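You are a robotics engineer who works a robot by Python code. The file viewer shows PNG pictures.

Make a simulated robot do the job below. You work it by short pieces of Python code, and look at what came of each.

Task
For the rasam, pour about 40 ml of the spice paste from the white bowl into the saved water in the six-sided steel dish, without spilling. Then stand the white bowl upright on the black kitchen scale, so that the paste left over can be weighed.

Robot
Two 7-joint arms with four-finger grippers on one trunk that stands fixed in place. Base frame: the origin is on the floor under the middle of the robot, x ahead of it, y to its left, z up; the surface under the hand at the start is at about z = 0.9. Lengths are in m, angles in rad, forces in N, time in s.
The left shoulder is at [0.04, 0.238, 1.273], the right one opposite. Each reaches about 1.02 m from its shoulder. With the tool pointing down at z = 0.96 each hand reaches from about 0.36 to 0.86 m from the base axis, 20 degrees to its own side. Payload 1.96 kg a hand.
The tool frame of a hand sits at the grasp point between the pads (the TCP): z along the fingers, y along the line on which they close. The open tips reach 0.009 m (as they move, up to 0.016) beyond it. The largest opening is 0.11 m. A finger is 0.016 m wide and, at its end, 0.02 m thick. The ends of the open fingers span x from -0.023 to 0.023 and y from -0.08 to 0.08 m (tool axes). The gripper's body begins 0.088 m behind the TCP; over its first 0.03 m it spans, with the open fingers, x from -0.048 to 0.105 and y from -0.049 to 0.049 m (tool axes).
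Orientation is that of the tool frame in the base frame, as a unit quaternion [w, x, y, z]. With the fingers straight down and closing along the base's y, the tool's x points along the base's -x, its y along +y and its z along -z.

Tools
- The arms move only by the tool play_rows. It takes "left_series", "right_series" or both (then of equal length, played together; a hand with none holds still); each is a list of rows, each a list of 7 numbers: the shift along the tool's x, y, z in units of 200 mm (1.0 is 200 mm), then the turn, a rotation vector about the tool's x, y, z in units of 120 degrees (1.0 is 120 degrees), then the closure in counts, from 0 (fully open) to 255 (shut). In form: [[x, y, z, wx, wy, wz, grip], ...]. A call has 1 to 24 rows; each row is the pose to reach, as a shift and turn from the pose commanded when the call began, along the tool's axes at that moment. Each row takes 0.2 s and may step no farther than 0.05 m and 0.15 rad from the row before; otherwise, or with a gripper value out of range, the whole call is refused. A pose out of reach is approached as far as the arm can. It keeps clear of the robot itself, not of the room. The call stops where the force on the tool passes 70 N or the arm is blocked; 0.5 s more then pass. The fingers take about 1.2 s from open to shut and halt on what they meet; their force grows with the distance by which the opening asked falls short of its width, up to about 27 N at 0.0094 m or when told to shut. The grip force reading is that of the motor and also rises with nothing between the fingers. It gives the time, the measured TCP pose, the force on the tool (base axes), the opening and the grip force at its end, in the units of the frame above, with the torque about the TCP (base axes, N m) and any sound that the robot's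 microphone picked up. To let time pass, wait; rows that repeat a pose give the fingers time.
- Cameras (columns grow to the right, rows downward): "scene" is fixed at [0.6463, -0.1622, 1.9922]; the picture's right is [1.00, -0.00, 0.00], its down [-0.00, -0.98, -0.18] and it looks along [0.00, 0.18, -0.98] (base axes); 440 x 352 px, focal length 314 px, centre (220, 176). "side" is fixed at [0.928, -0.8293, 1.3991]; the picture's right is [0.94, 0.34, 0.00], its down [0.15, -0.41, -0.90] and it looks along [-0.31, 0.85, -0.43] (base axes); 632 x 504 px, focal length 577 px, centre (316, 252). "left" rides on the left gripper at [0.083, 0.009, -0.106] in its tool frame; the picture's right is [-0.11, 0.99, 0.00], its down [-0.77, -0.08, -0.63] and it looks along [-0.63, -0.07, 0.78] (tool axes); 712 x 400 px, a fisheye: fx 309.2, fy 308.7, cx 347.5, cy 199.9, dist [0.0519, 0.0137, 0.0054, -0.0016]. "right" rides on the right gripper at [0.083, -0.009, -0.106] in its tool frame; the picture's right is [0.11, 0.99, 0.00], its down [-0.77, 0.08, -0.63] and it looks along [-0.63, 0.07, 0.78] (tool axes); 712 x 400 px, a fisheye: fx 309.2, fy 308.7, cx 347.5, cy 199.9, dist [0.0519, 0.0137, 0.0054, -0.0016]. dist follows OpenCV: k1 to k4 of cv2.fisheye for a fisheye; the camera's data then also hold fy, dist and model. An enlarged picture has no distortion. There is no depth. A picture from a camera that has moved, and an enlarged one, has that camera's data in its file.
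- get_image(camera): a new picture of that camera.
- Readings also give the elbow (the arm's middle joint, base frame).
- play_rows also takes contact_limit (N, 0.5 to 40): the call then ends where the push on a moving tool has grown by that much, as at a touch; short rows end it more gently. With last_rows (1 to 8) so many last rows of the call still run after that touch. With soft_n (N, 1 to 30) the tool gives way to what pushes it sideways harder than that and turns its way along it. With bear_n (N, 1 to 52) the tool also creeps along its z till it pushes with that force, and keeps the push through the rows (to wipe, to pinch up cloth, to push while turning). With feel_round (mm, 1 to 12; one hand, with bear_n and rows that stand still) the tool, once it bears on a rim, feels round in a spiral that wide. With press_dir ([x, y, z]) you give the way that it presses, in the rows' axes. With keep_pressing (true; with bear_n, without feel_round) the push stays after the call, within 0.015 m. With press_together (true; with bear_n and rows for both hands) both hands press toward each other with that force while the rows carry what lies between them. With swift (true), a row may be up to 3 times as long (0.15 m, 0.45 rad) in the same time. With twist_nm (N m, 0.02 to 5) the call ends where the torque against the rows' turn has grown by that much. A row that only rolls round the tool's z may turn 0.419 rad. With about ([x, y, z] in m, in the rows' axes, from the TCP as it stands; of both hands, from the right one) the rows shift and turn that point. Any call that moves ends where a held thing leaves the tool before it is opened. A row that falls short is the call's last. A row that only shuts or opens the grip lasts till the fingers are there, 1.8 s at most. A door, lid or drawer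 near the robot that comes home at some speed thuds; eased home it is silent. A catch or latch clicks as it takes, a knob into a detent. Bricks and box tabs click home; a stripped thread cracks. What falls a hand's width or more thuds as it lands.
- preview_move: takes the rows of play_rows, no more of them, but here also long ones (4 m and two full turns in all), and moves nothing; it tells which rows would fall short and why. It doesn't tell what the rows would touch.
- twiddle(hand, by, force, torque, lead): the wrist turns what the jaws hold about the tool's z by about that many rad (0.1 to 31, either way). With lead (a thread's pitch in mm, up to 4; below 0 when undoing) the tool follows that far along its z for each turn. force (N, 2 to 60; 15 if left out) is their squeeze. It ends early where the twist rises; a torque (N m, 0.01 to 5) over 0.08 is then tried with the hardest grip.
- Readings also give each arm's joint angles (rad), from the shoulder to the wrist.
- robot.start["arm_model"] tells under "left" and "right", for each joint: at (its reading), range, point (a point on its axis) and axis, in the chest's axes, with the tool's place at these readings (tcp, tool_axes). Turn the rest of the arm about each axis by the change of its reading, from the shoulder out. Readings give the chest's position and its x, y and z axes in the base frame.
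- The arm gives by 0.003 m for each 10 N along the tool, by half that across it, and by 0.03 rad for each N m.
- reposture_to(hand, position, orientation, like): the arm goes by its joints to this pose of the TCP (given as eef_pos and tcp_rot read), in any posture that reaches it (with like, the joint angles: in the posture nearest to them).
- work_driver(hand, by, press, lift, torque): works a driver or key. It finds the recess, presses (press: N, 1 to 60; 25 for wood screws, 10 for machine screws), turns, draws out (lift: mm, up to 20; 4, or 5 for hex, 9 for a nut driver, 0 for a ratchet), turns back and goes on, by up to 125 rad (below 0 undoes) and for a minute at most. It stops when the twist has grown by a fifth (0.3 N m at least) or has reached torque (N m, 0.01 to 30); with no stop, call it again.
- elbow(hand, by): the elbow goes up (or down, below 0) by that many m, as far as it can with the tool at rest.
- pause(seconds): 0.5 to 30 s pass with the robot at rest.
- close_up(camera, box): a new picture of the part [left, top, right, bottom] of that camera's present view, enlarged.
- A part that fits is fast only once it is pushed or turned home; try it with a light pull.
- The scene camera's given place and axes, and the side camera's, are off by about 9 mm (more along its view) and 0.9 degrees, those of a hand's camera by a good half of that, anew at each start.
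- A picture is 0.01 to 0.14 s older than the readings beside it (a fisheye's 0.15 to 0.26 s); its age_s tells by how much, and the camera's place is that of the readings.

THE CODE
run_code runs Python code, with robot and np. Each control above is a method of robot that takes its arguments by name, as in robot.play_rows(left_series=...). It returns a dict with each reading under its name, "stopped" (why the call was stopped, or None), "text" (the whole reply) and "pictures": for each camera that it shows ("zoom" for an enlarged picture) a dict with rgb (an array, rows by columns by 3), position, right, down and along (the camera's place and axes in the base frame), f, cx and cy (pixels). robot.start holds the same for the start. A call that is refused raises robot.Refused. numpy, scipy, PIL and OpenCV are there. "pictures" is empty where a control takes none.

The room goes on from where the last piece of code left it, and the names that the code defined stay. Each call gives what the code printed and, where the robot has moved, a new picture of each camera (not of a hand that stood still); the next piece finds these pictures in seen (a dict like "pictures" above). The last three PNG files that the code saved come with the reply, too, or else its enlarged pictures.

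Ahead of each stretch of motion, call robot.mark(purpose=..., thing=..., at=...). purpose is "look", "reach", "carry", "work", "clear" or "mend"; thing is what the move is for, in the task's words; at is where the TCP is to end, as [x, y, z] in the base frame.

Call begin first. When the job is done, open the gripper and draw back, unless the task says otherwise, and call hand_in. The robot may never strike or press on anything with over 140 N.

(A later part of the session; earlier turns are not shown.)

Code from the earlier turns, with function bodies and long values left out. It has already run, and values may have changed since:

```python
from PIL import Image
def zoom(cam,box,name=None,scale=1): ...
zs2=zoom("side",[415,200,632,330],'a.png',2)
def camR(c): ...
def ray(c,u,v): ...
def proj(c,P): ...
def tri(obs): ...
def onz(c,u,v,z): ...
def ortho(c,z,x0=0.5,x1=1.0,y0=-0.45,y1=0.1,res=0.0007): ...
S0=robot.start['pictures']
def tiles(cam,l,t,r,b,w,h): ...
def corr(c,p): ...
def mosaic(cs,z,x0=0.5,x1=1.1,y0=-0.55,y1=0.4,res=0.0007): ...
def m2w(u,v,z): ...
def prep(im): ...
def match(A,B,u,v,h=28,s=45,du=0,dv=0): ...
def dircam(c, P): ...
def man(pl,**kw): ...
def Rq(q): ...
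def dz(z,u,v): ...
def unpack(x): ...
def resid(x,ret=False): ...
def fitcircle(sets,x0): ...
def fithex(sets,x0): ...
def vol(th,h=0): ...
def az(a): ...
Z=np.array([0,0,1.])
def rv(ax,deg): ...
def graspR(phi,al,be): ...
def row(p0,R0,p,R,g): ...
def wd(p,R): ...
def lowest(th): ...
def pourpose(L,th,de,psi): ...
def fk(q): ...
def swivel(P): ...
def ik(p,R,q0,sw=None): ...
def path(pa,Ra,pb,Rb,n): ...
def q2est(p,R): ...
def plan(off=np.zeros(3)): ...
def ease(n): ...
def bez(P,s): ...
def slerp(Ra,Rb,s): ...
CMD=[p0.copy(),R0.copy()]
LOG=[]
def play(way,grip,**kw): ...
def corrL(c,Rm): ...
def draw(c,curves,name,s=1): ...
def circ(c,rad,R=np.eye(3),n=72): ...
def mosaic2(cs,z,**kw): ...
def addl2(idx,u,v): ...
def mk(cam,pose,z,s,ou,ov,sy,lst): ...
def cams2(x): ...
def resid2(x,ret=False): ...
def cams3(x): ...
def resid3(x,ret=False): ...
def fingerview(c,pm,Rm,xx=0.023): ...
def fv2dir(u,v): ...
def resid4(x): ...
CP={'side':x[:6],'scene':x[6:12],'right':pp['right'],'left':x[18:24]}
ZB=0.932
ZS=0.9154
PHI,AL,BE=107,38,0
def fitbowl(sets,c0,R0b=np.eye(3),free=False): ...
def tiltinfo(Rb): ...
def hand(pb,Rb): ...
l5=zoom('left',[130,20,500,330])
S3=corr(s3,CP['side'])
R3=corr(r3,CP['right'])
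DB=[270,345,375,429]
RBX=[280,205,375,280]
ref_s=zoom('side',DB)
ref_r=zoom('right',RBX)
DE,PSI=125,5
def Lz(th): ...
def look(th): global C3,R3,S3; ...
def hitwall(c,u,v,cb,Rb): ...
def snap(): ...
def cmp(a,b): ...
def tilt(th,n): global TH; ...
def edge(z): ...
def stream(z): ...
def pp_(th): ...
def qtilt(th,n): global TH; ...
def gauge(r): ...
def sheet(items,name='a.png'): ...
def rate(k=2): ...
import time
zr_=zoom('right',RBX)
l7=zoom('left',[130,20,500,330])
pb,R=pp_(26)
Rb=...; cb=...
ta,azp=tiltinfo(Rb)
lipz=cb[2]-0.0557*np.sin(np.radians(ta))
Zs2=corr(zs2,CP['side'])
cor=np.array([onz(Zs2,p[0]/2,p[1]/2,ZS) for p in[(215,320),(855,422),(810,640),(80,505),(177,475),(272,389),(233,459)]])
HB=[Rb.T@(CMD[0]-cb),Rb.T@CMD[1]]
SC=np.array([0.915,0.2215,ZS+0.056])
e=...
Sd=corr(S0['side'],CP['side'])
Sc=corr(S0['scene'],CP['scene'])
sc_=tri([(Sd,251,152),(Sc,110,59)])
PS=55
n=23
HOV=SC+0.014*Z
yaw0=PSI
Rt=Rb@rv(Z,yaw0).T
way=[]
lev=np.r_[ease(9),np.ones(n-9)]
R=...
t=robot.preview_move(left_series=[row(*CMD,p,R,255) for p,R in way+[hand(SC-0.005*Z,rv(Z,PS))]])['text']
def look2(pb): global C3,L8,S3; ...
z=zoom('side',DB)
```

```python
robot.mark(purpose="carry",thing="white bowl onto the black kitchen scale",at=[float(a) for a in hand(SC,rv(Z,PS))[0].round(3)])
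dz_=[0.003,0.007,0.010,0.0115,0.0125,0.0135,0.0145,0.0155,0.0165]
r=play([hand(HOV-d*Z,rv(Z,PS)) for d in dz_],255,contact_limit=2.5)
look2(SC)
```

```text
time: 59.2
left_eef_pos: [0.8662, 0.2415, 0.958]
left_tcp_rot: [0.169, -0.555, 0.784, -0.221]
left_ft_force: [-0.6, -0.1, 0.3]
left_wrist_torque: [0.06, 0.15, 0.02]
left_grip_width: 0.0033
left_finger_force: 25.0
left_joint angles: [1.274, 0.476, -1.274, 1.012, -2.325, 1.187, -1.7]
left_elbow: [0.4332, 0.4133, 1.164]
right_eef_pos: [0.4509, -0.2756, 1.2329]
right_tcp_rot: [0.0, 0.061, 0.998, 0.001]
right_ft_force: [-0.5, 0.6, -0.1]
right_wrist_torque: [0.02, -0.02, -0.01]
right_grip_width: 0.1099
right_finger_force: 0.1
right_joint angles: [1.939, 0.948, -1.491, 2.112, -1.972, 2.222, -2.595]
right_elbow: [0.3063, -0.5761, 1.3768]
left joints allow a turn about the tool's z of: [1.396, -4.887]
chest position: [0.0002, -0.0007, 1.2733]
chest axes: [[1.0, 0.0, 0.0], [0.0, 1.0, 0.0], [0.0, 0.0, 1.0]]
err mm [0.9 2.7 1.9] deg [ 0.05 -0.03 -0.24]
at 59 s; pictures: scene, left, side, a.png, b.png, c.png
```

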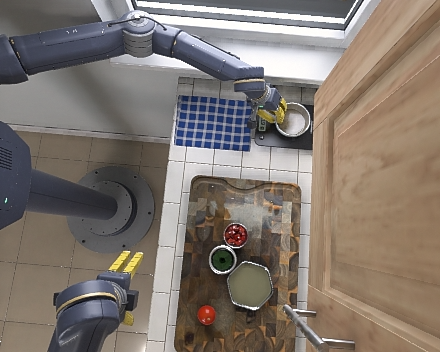

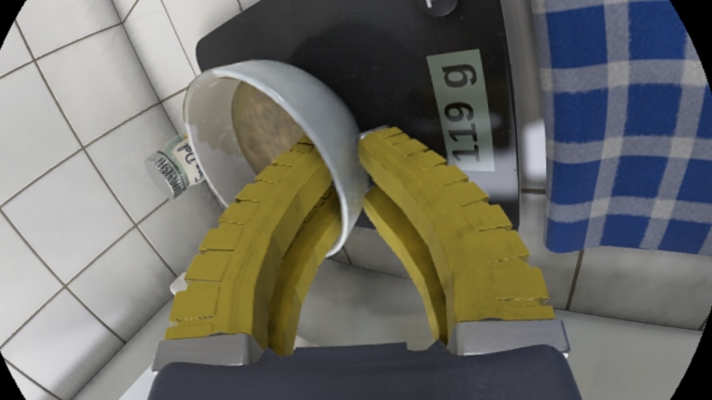

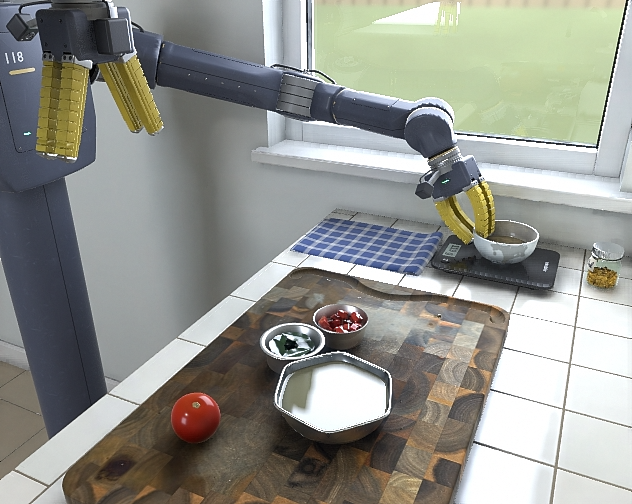

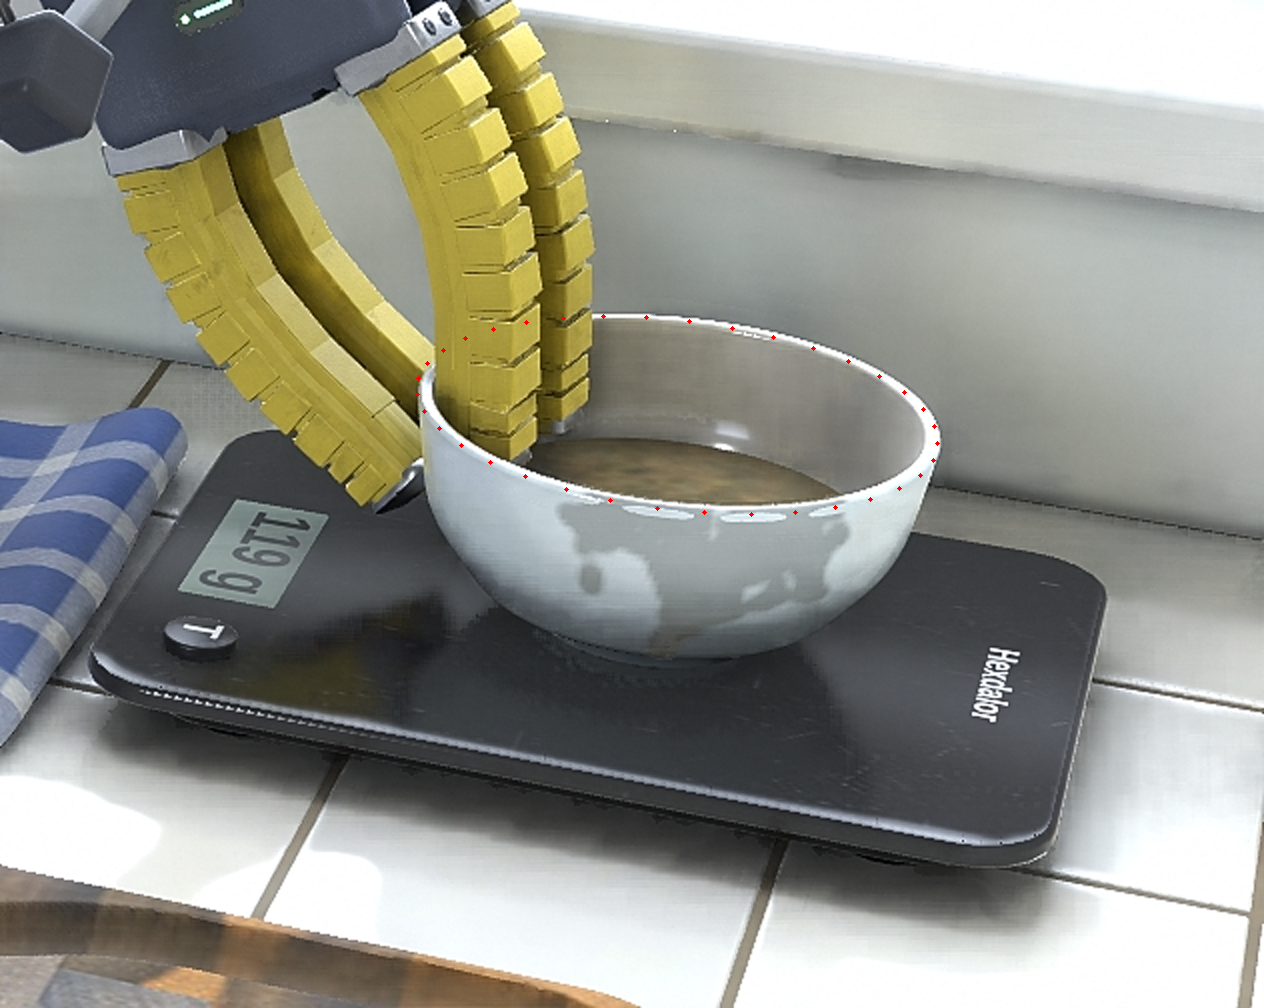

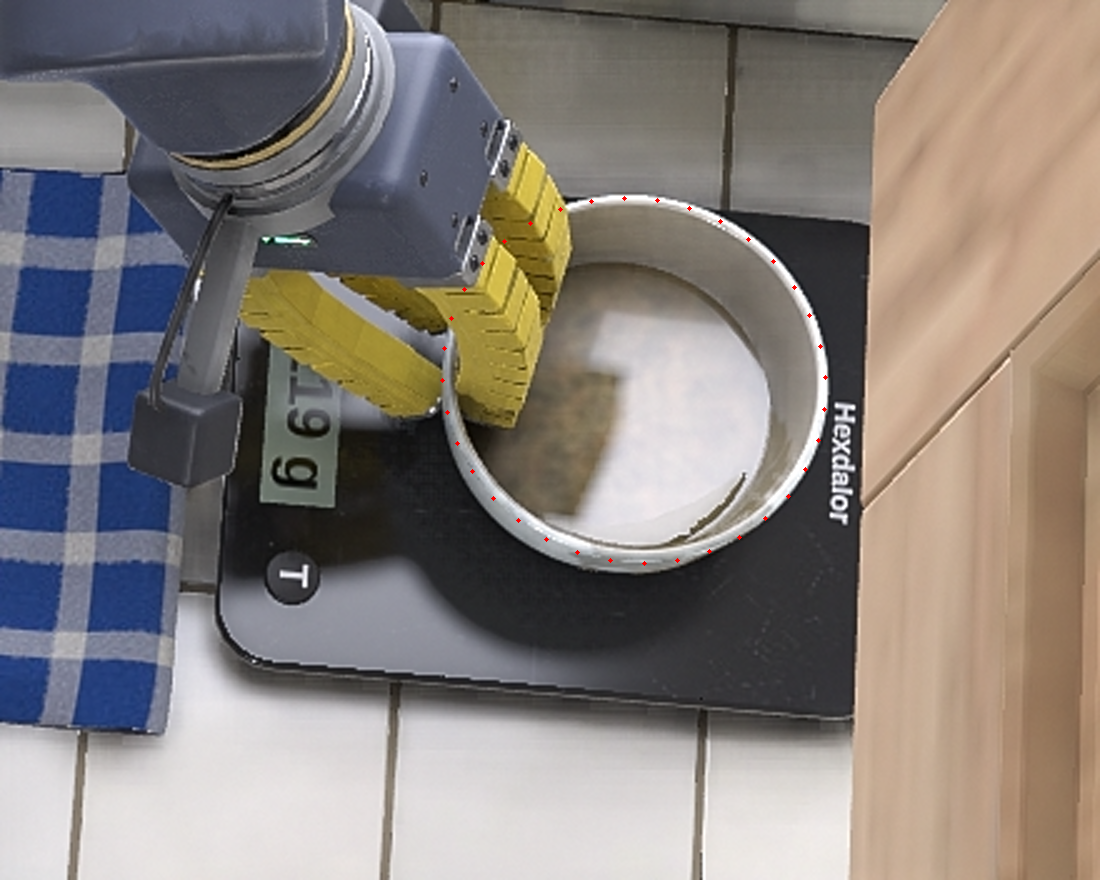

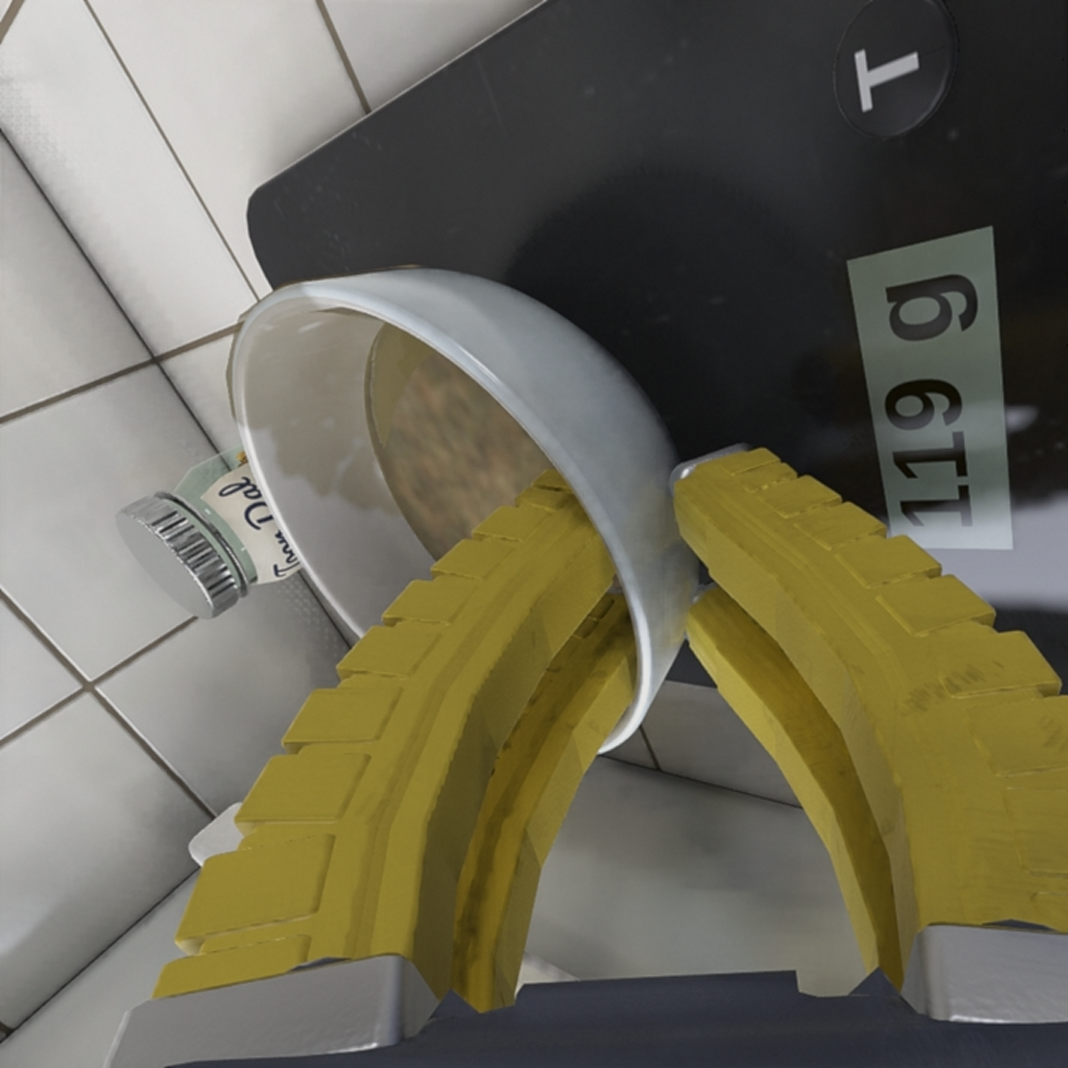

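```python
print(LOG[-1]['stopped'])
pa,Ra=CMD[0].copy(),CMD[1].copy()
END=np.array([0.78,0.13,1.10])
up=rv(az(PHI+PS+90),8)@Z
n=14
ps=[bez([pa,pa+0.10*up,pa+0.13*up+[-0.02,-0.01,0],END],s) for s in ease(n)]
way=[(pa,Ra)]*3+[(p,Ra) for p in ps]
gr=[235,212,188]+[188]*5+list(np.round(np.linspace(188,0,8)[1:]))+[0,0]
q=np.array(LOG[-1]['left_joint angles']);ymax=0
for (p,R),g_ in zip(way[3:],gr[3:]):
    q,e=ik(p,R,q);P=fk(q)[2];ymax=max(ymax,P[3][1]);print(np.round([(p-pa)@az(PHI+PS),(p-pa)@az(PHI+PS+90),(p-pa)[2]],3),g_,P[3].round(3))
t=robot.preview_move(left_series=[row(*CMD,p,R,float(g_)) for (p,R),g_ in zip(way,gr)])['text'];print(t,ymax)
assert t.startswith('every') and ymax<0.44
robot.mark(purpose="clear",thing="white bowl",at=[float(a) for a in END])
r=play(way,gr)
look2(SC)
zoom('side',[230,260,530,500],'c.png',2)
```

```text
None
[0.001 0.    0.004] 188 [0.433 0.413 1.164]
[0.002 0.    0.014] 188 [0.433 0.417 1.17 ]
[0.005 0.001 0.03 ] 188 [0.432 0.423 1.178]
[0.008 0.002 0.049] 188 [0.432 0.429 1.188]
[0.013 0.006 0.069] 188 [0.431 0.435 1.199]
[0.018 0.012 0.087] 161.0 [0.43  0.44  1.208]
[0.024 0.022 0.103] 134.0 [0.429 0.444 1.217]
[0.03  0.036 0.116] 107.0 [0.429 0.446 1.224]
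[0.035 0.055 0.126] 81.0 [0.43  0.445 1.229]
[0.039 0.075 0.133] 54.0 [0.432 0.441 1.233]
[0.043 0.096 0.138] 27.0 [0.435 0.436 1.236]
[0.045 0.114 0.142] 0.0 [0.438 0.43  1.238]
[0.047 0.126 0.143] 0 [0.441 0.426 1.239]
[0.048 0.13  0.144] 0 [0.441 0.424 1.24 ]
every row is in reach 0.44555684367782283
Traceback (most recent call last):
  File "code40", line 14, in <module>
    assert t.startswith('every') and ymax<0.44
           ^^^^^^^^^^^^^^^^^^^^^^^^^^^^^^^^^^^
AssertionError
at 59 s; pictures: scene, side
```

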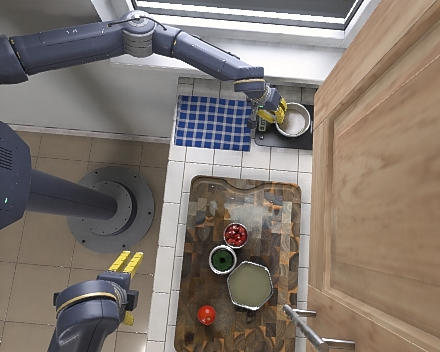

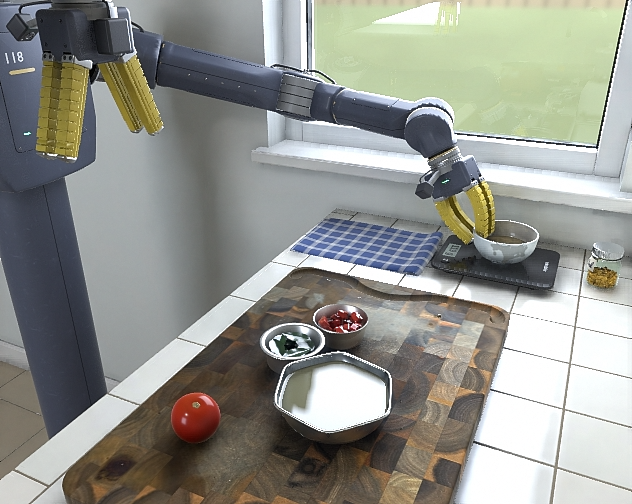

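```python
END=np.array([0.79,0.08,1.085]);RE=graspR(145,18,0)
up=rv(az(PHI+PS+90),5)@Z
ps=[bez([pa,pa+0.085*up,pa+0.115*up+[-0.005,-0.025,0],END],s) for s in ease(n)]
way=[(pa,Ra)]*3+[(p,slerp(Ra,RE,u)) for p,u in zip(ps,np.r_[0,0,0,ease(n-3)])]
q=np.array(LOG[-1]['left_joint angles']);ymax=0
for (p,R),g_ in zip(way[3:],gr[3:]):
    q,e=ik(p,R,q);ymax=max(ymax,fk(q)[2][3][1])
t=robot.preview_move(left_series=[row(*CMD,p,R,float(g_)) for (p,R),g_ in zip(way,gr)])['text'];print(t,ymax)
assert t.startswith('every') and ymax<0.43
robot.mark(purpose="clear",thing="white bowl",at=[float(a) for a in END])
r=play(way,gr)
look2(SC)
zoom('side',[230,260,530,500],'c.png',2)
```

```text
every row is in reach 0.4215994125427325
time: 63.3
left_eef_pos: [0.7897, 0.0812, 1.0869]
left_tcp_rot: [0.073, -0.458, 0.875, -0.139]
left_ft_force: [-0.5, -0.3, -0.1]
left_wrist_torque: [-0.05, 0.02, -0.04]
left_grip_width: 0.1099
left_finger_force: 0.1
left_joint angles: [1.538, 0.312, -1.407, 1.122, -2.232, 1.662, -1.876]
left_elbow: [0.4703, 0.3439, 1.2646]
right_eef_pos: [0.4508, -0.2756, 1.233]
right_tcp_rot: [0.0, 0.061, 0.998, 0.001]
right_ft_force: [-0.8, -0.1, -0.2]
right_wrist_torque: [0.04, 0.01, 0.0]
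right_grip_width: 0.1099
right_finger_force: 0.1
right_joint angles: [1.939, 0.948, -1.491, 2.112, -1.972, 2.222, -2.595]
right_elbow: [0.3063, -0.5761, 1.3768]
left joints allow a turn about the tool's z of: [1.222, -5.061]
chest position: [0.0002, -0.0007, 1.2733]
chest axes: [[1.0, 0.0, 0.0], [0.0, 1.0, 0.0], [0.0, 0.0, 1.0]]
err mm [-0.3  1.2  1.9] deg [-0.02 -0.07  0.26]
at 63 s; pictures: scene, left, side, a.png, b.png, c.png
```

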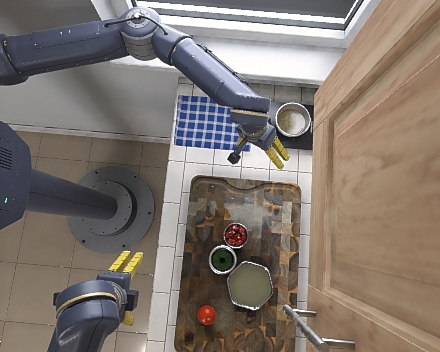

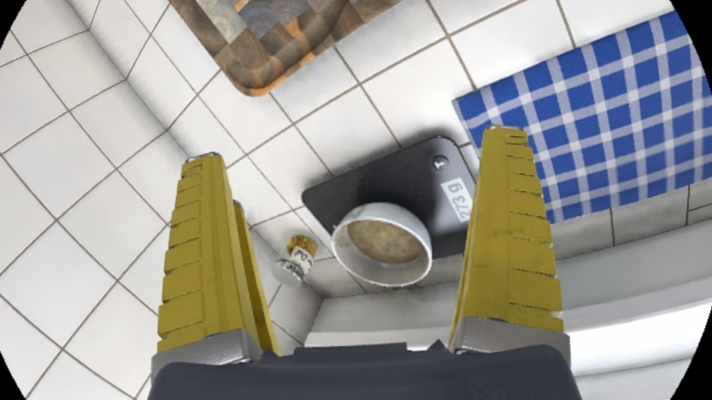

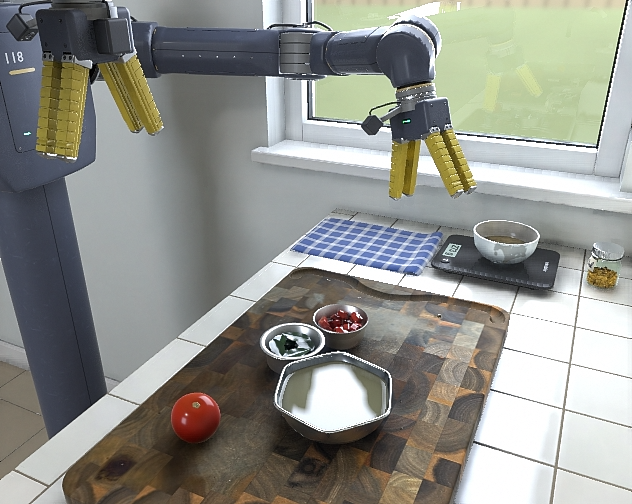

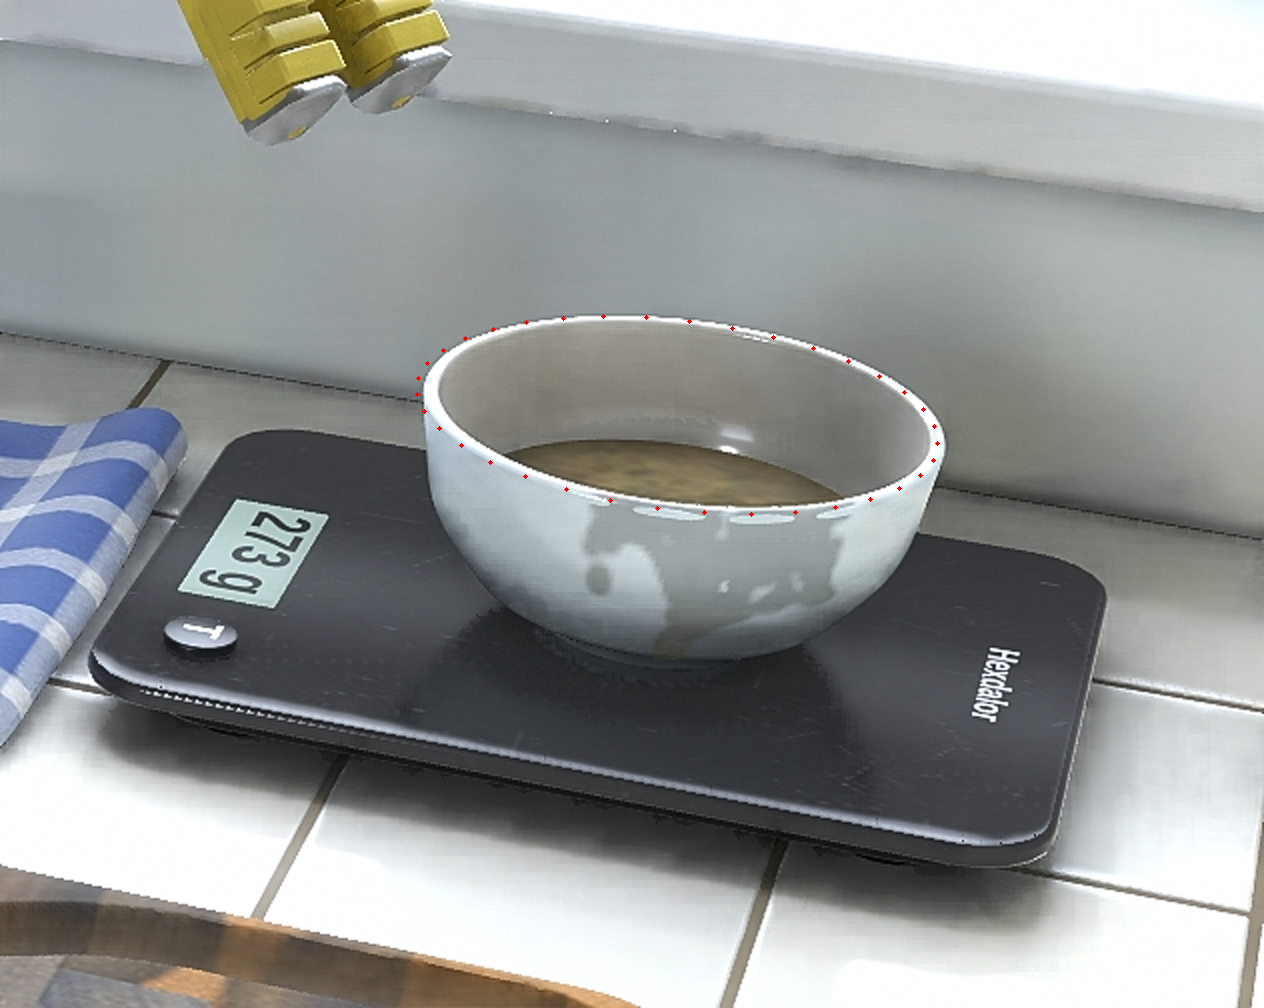

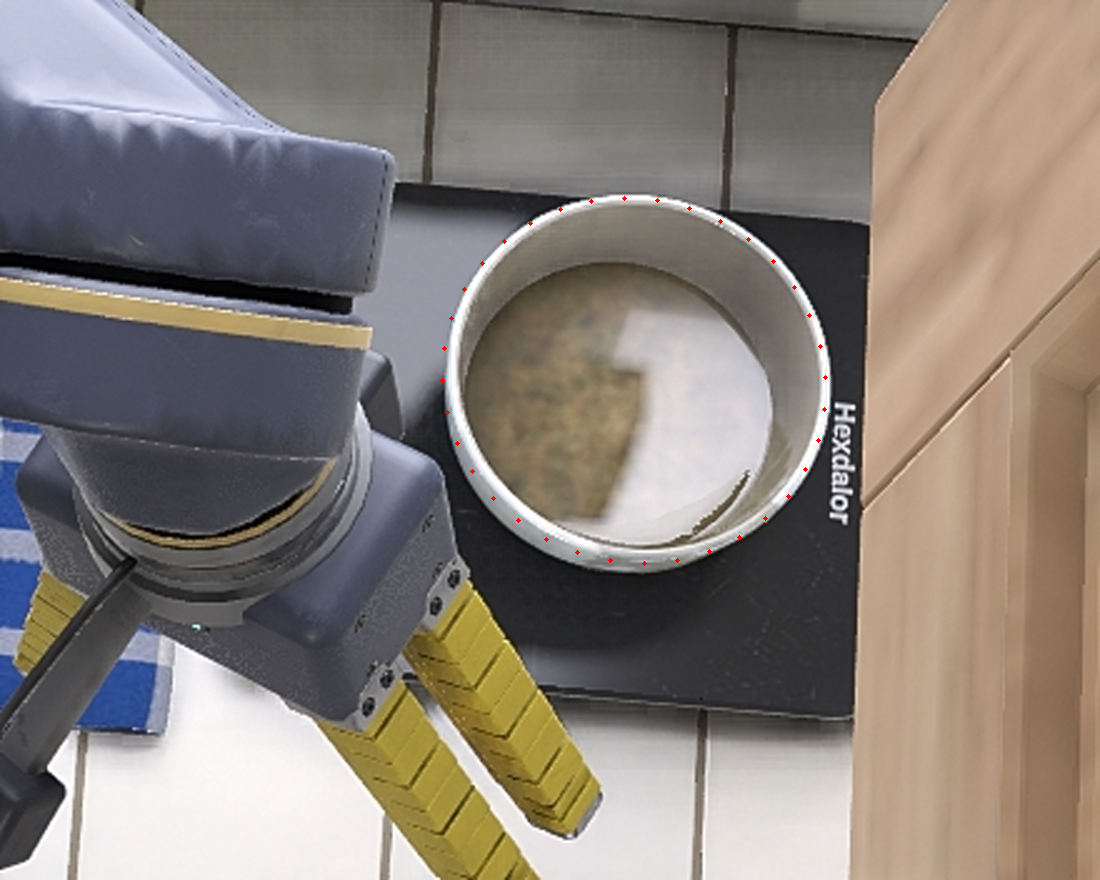

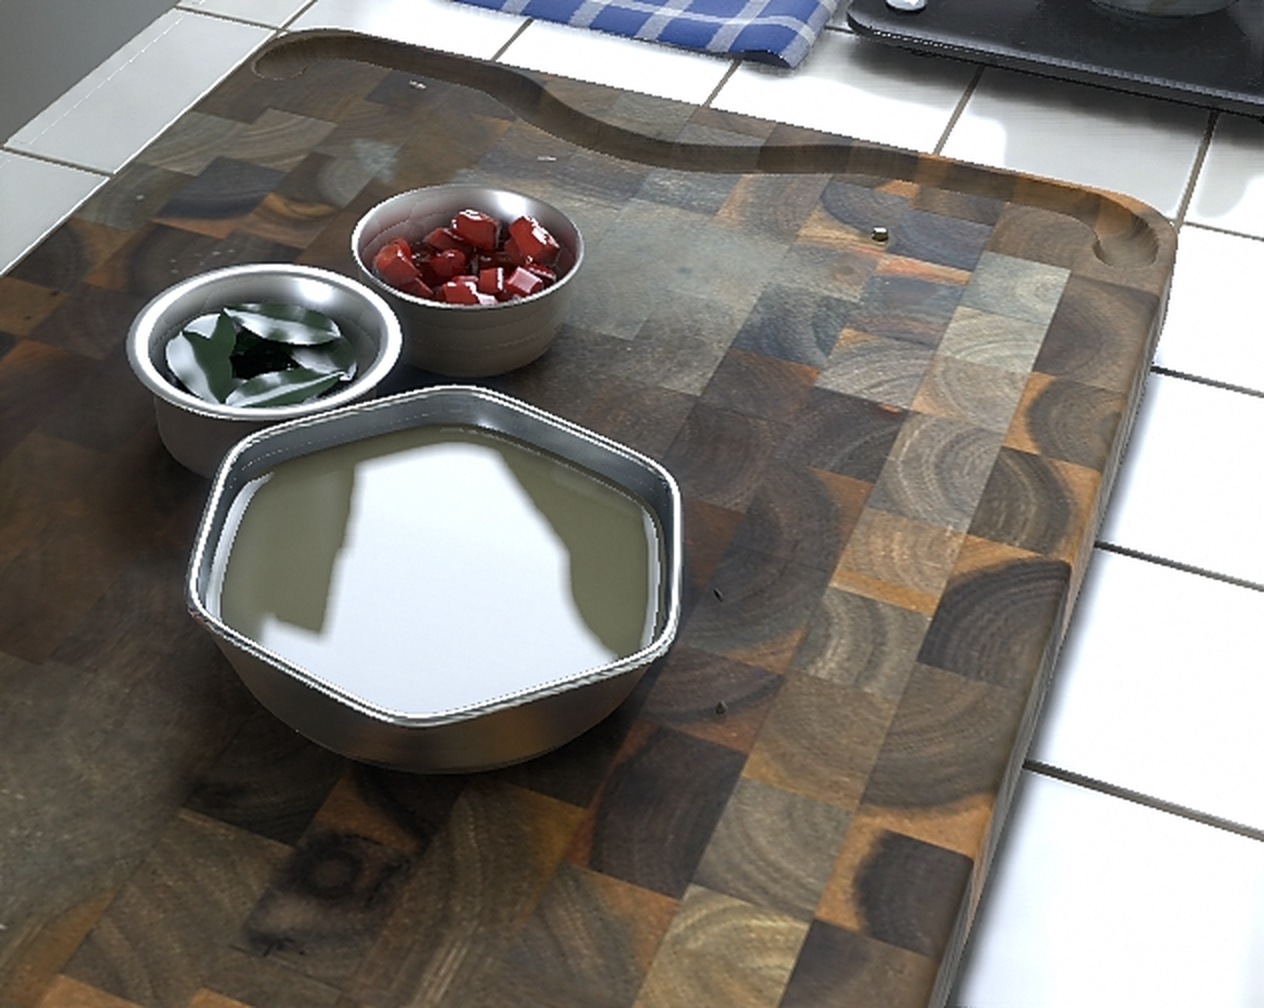

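```python
zz=corr(zoom('side',[386,273,491,357],'a.png',2),CP['side'])
z=zoom('side',DB);px=132.85-edge(z);print(px,'px',px/4.35,'mm',px/4.35*12.5,'ml')
print('mm per px',np.linalg.norm(onz(zz,316,252,ZB)-zz['position'])/zz['f']*500)
Image.fromarray(np.vstack([ref_s['rgb'][:330],z['rgb'][:330]])).resize((1264,1320),Image.LANCZOS).save('b.png')
now=robot.get_image(camera='side')['pictures']['side']['rgb']
Image.fromarray(np.hstack([S0['side']['rgb'],now])).save('c.png')
```

```text
15.18993530273437 px 3.491939150053878 mm 43.649239375673474 ml
mm per px 0.1323846768051111
at 63 s; pictures: a.png, b.png, c.png
```

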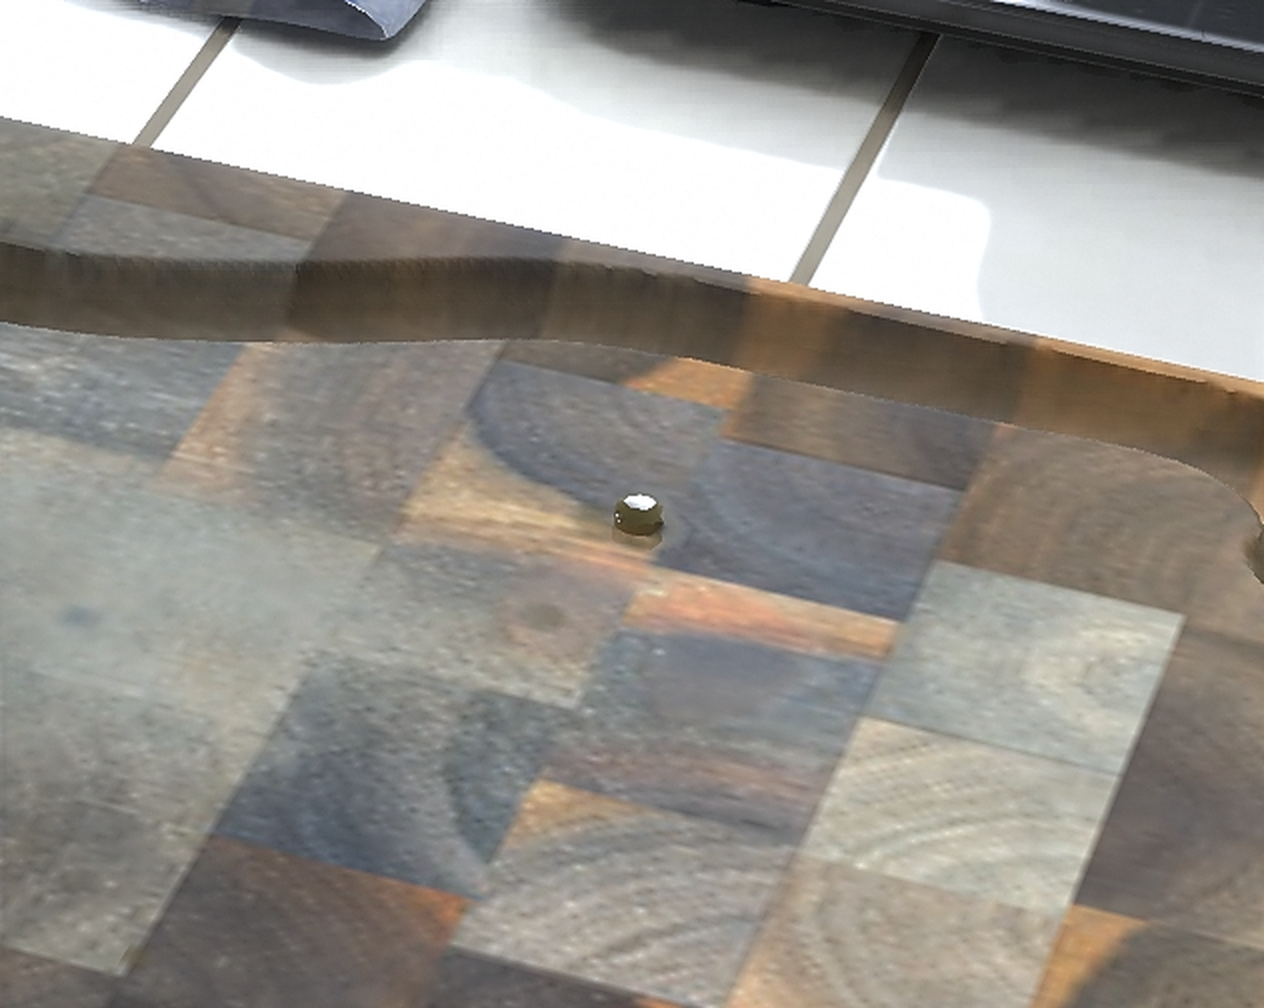

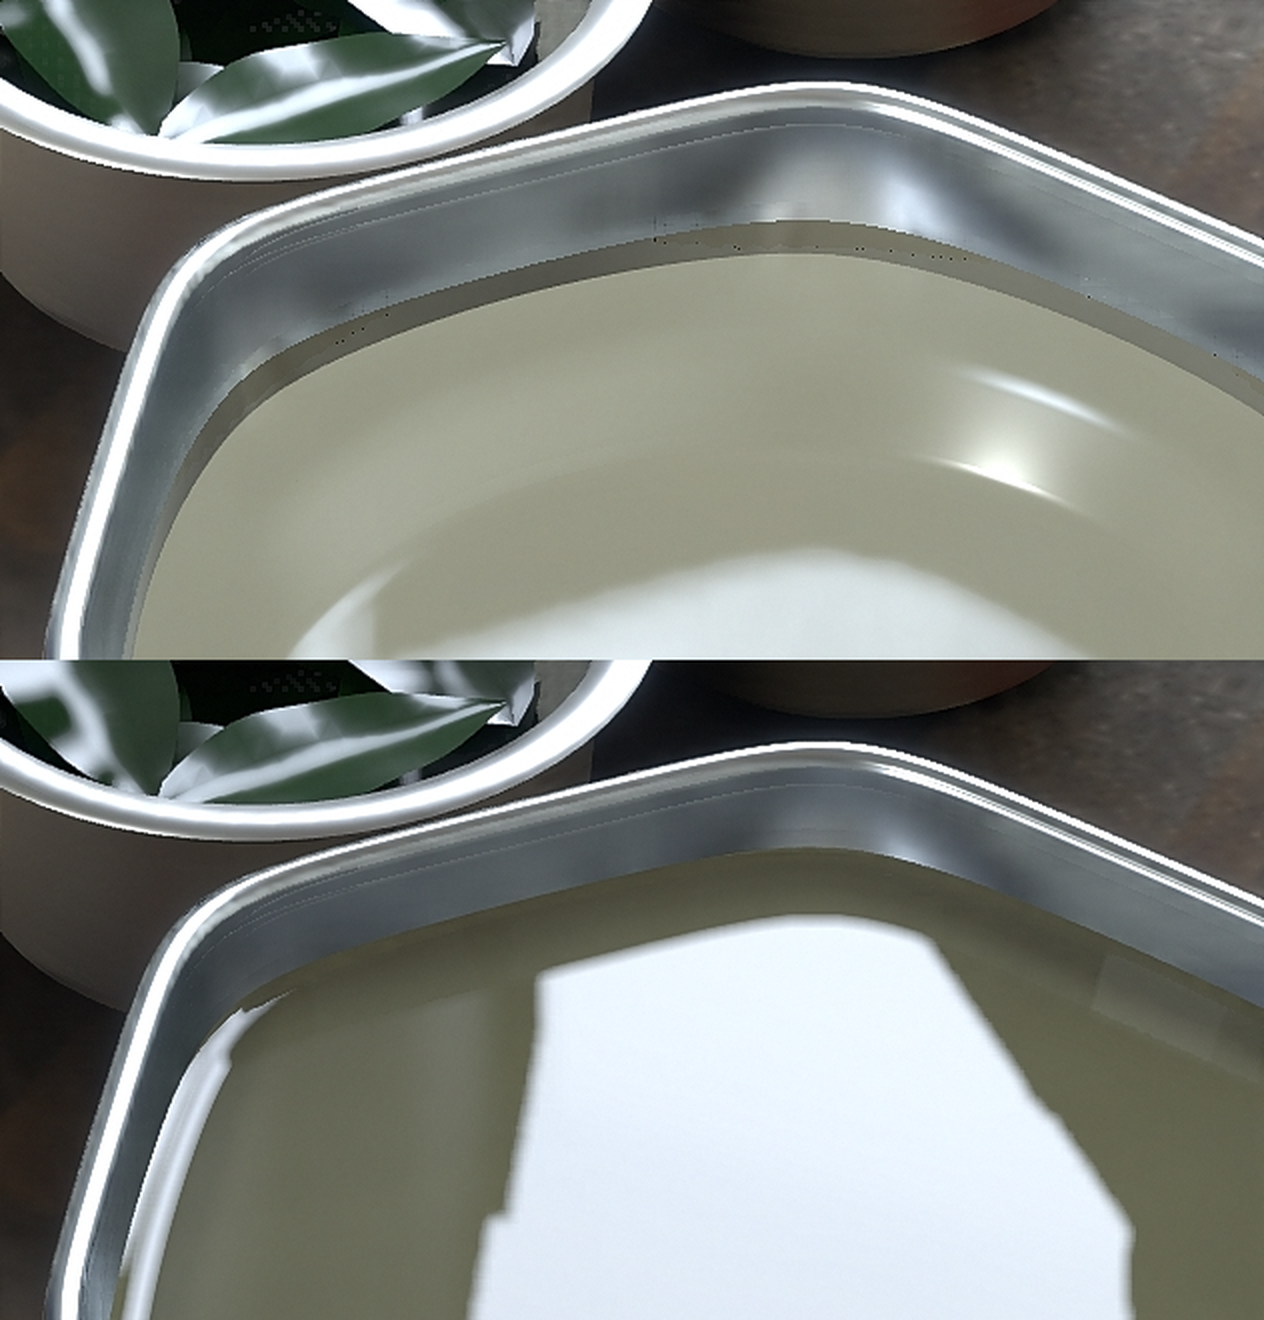

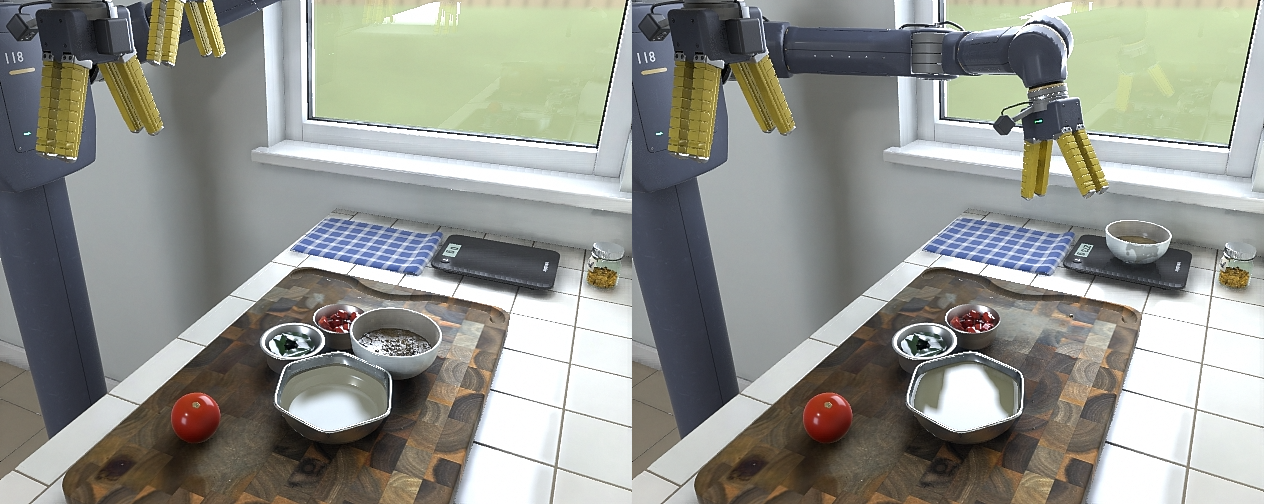

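Request:
hand_in()

```text
Handed in.
```

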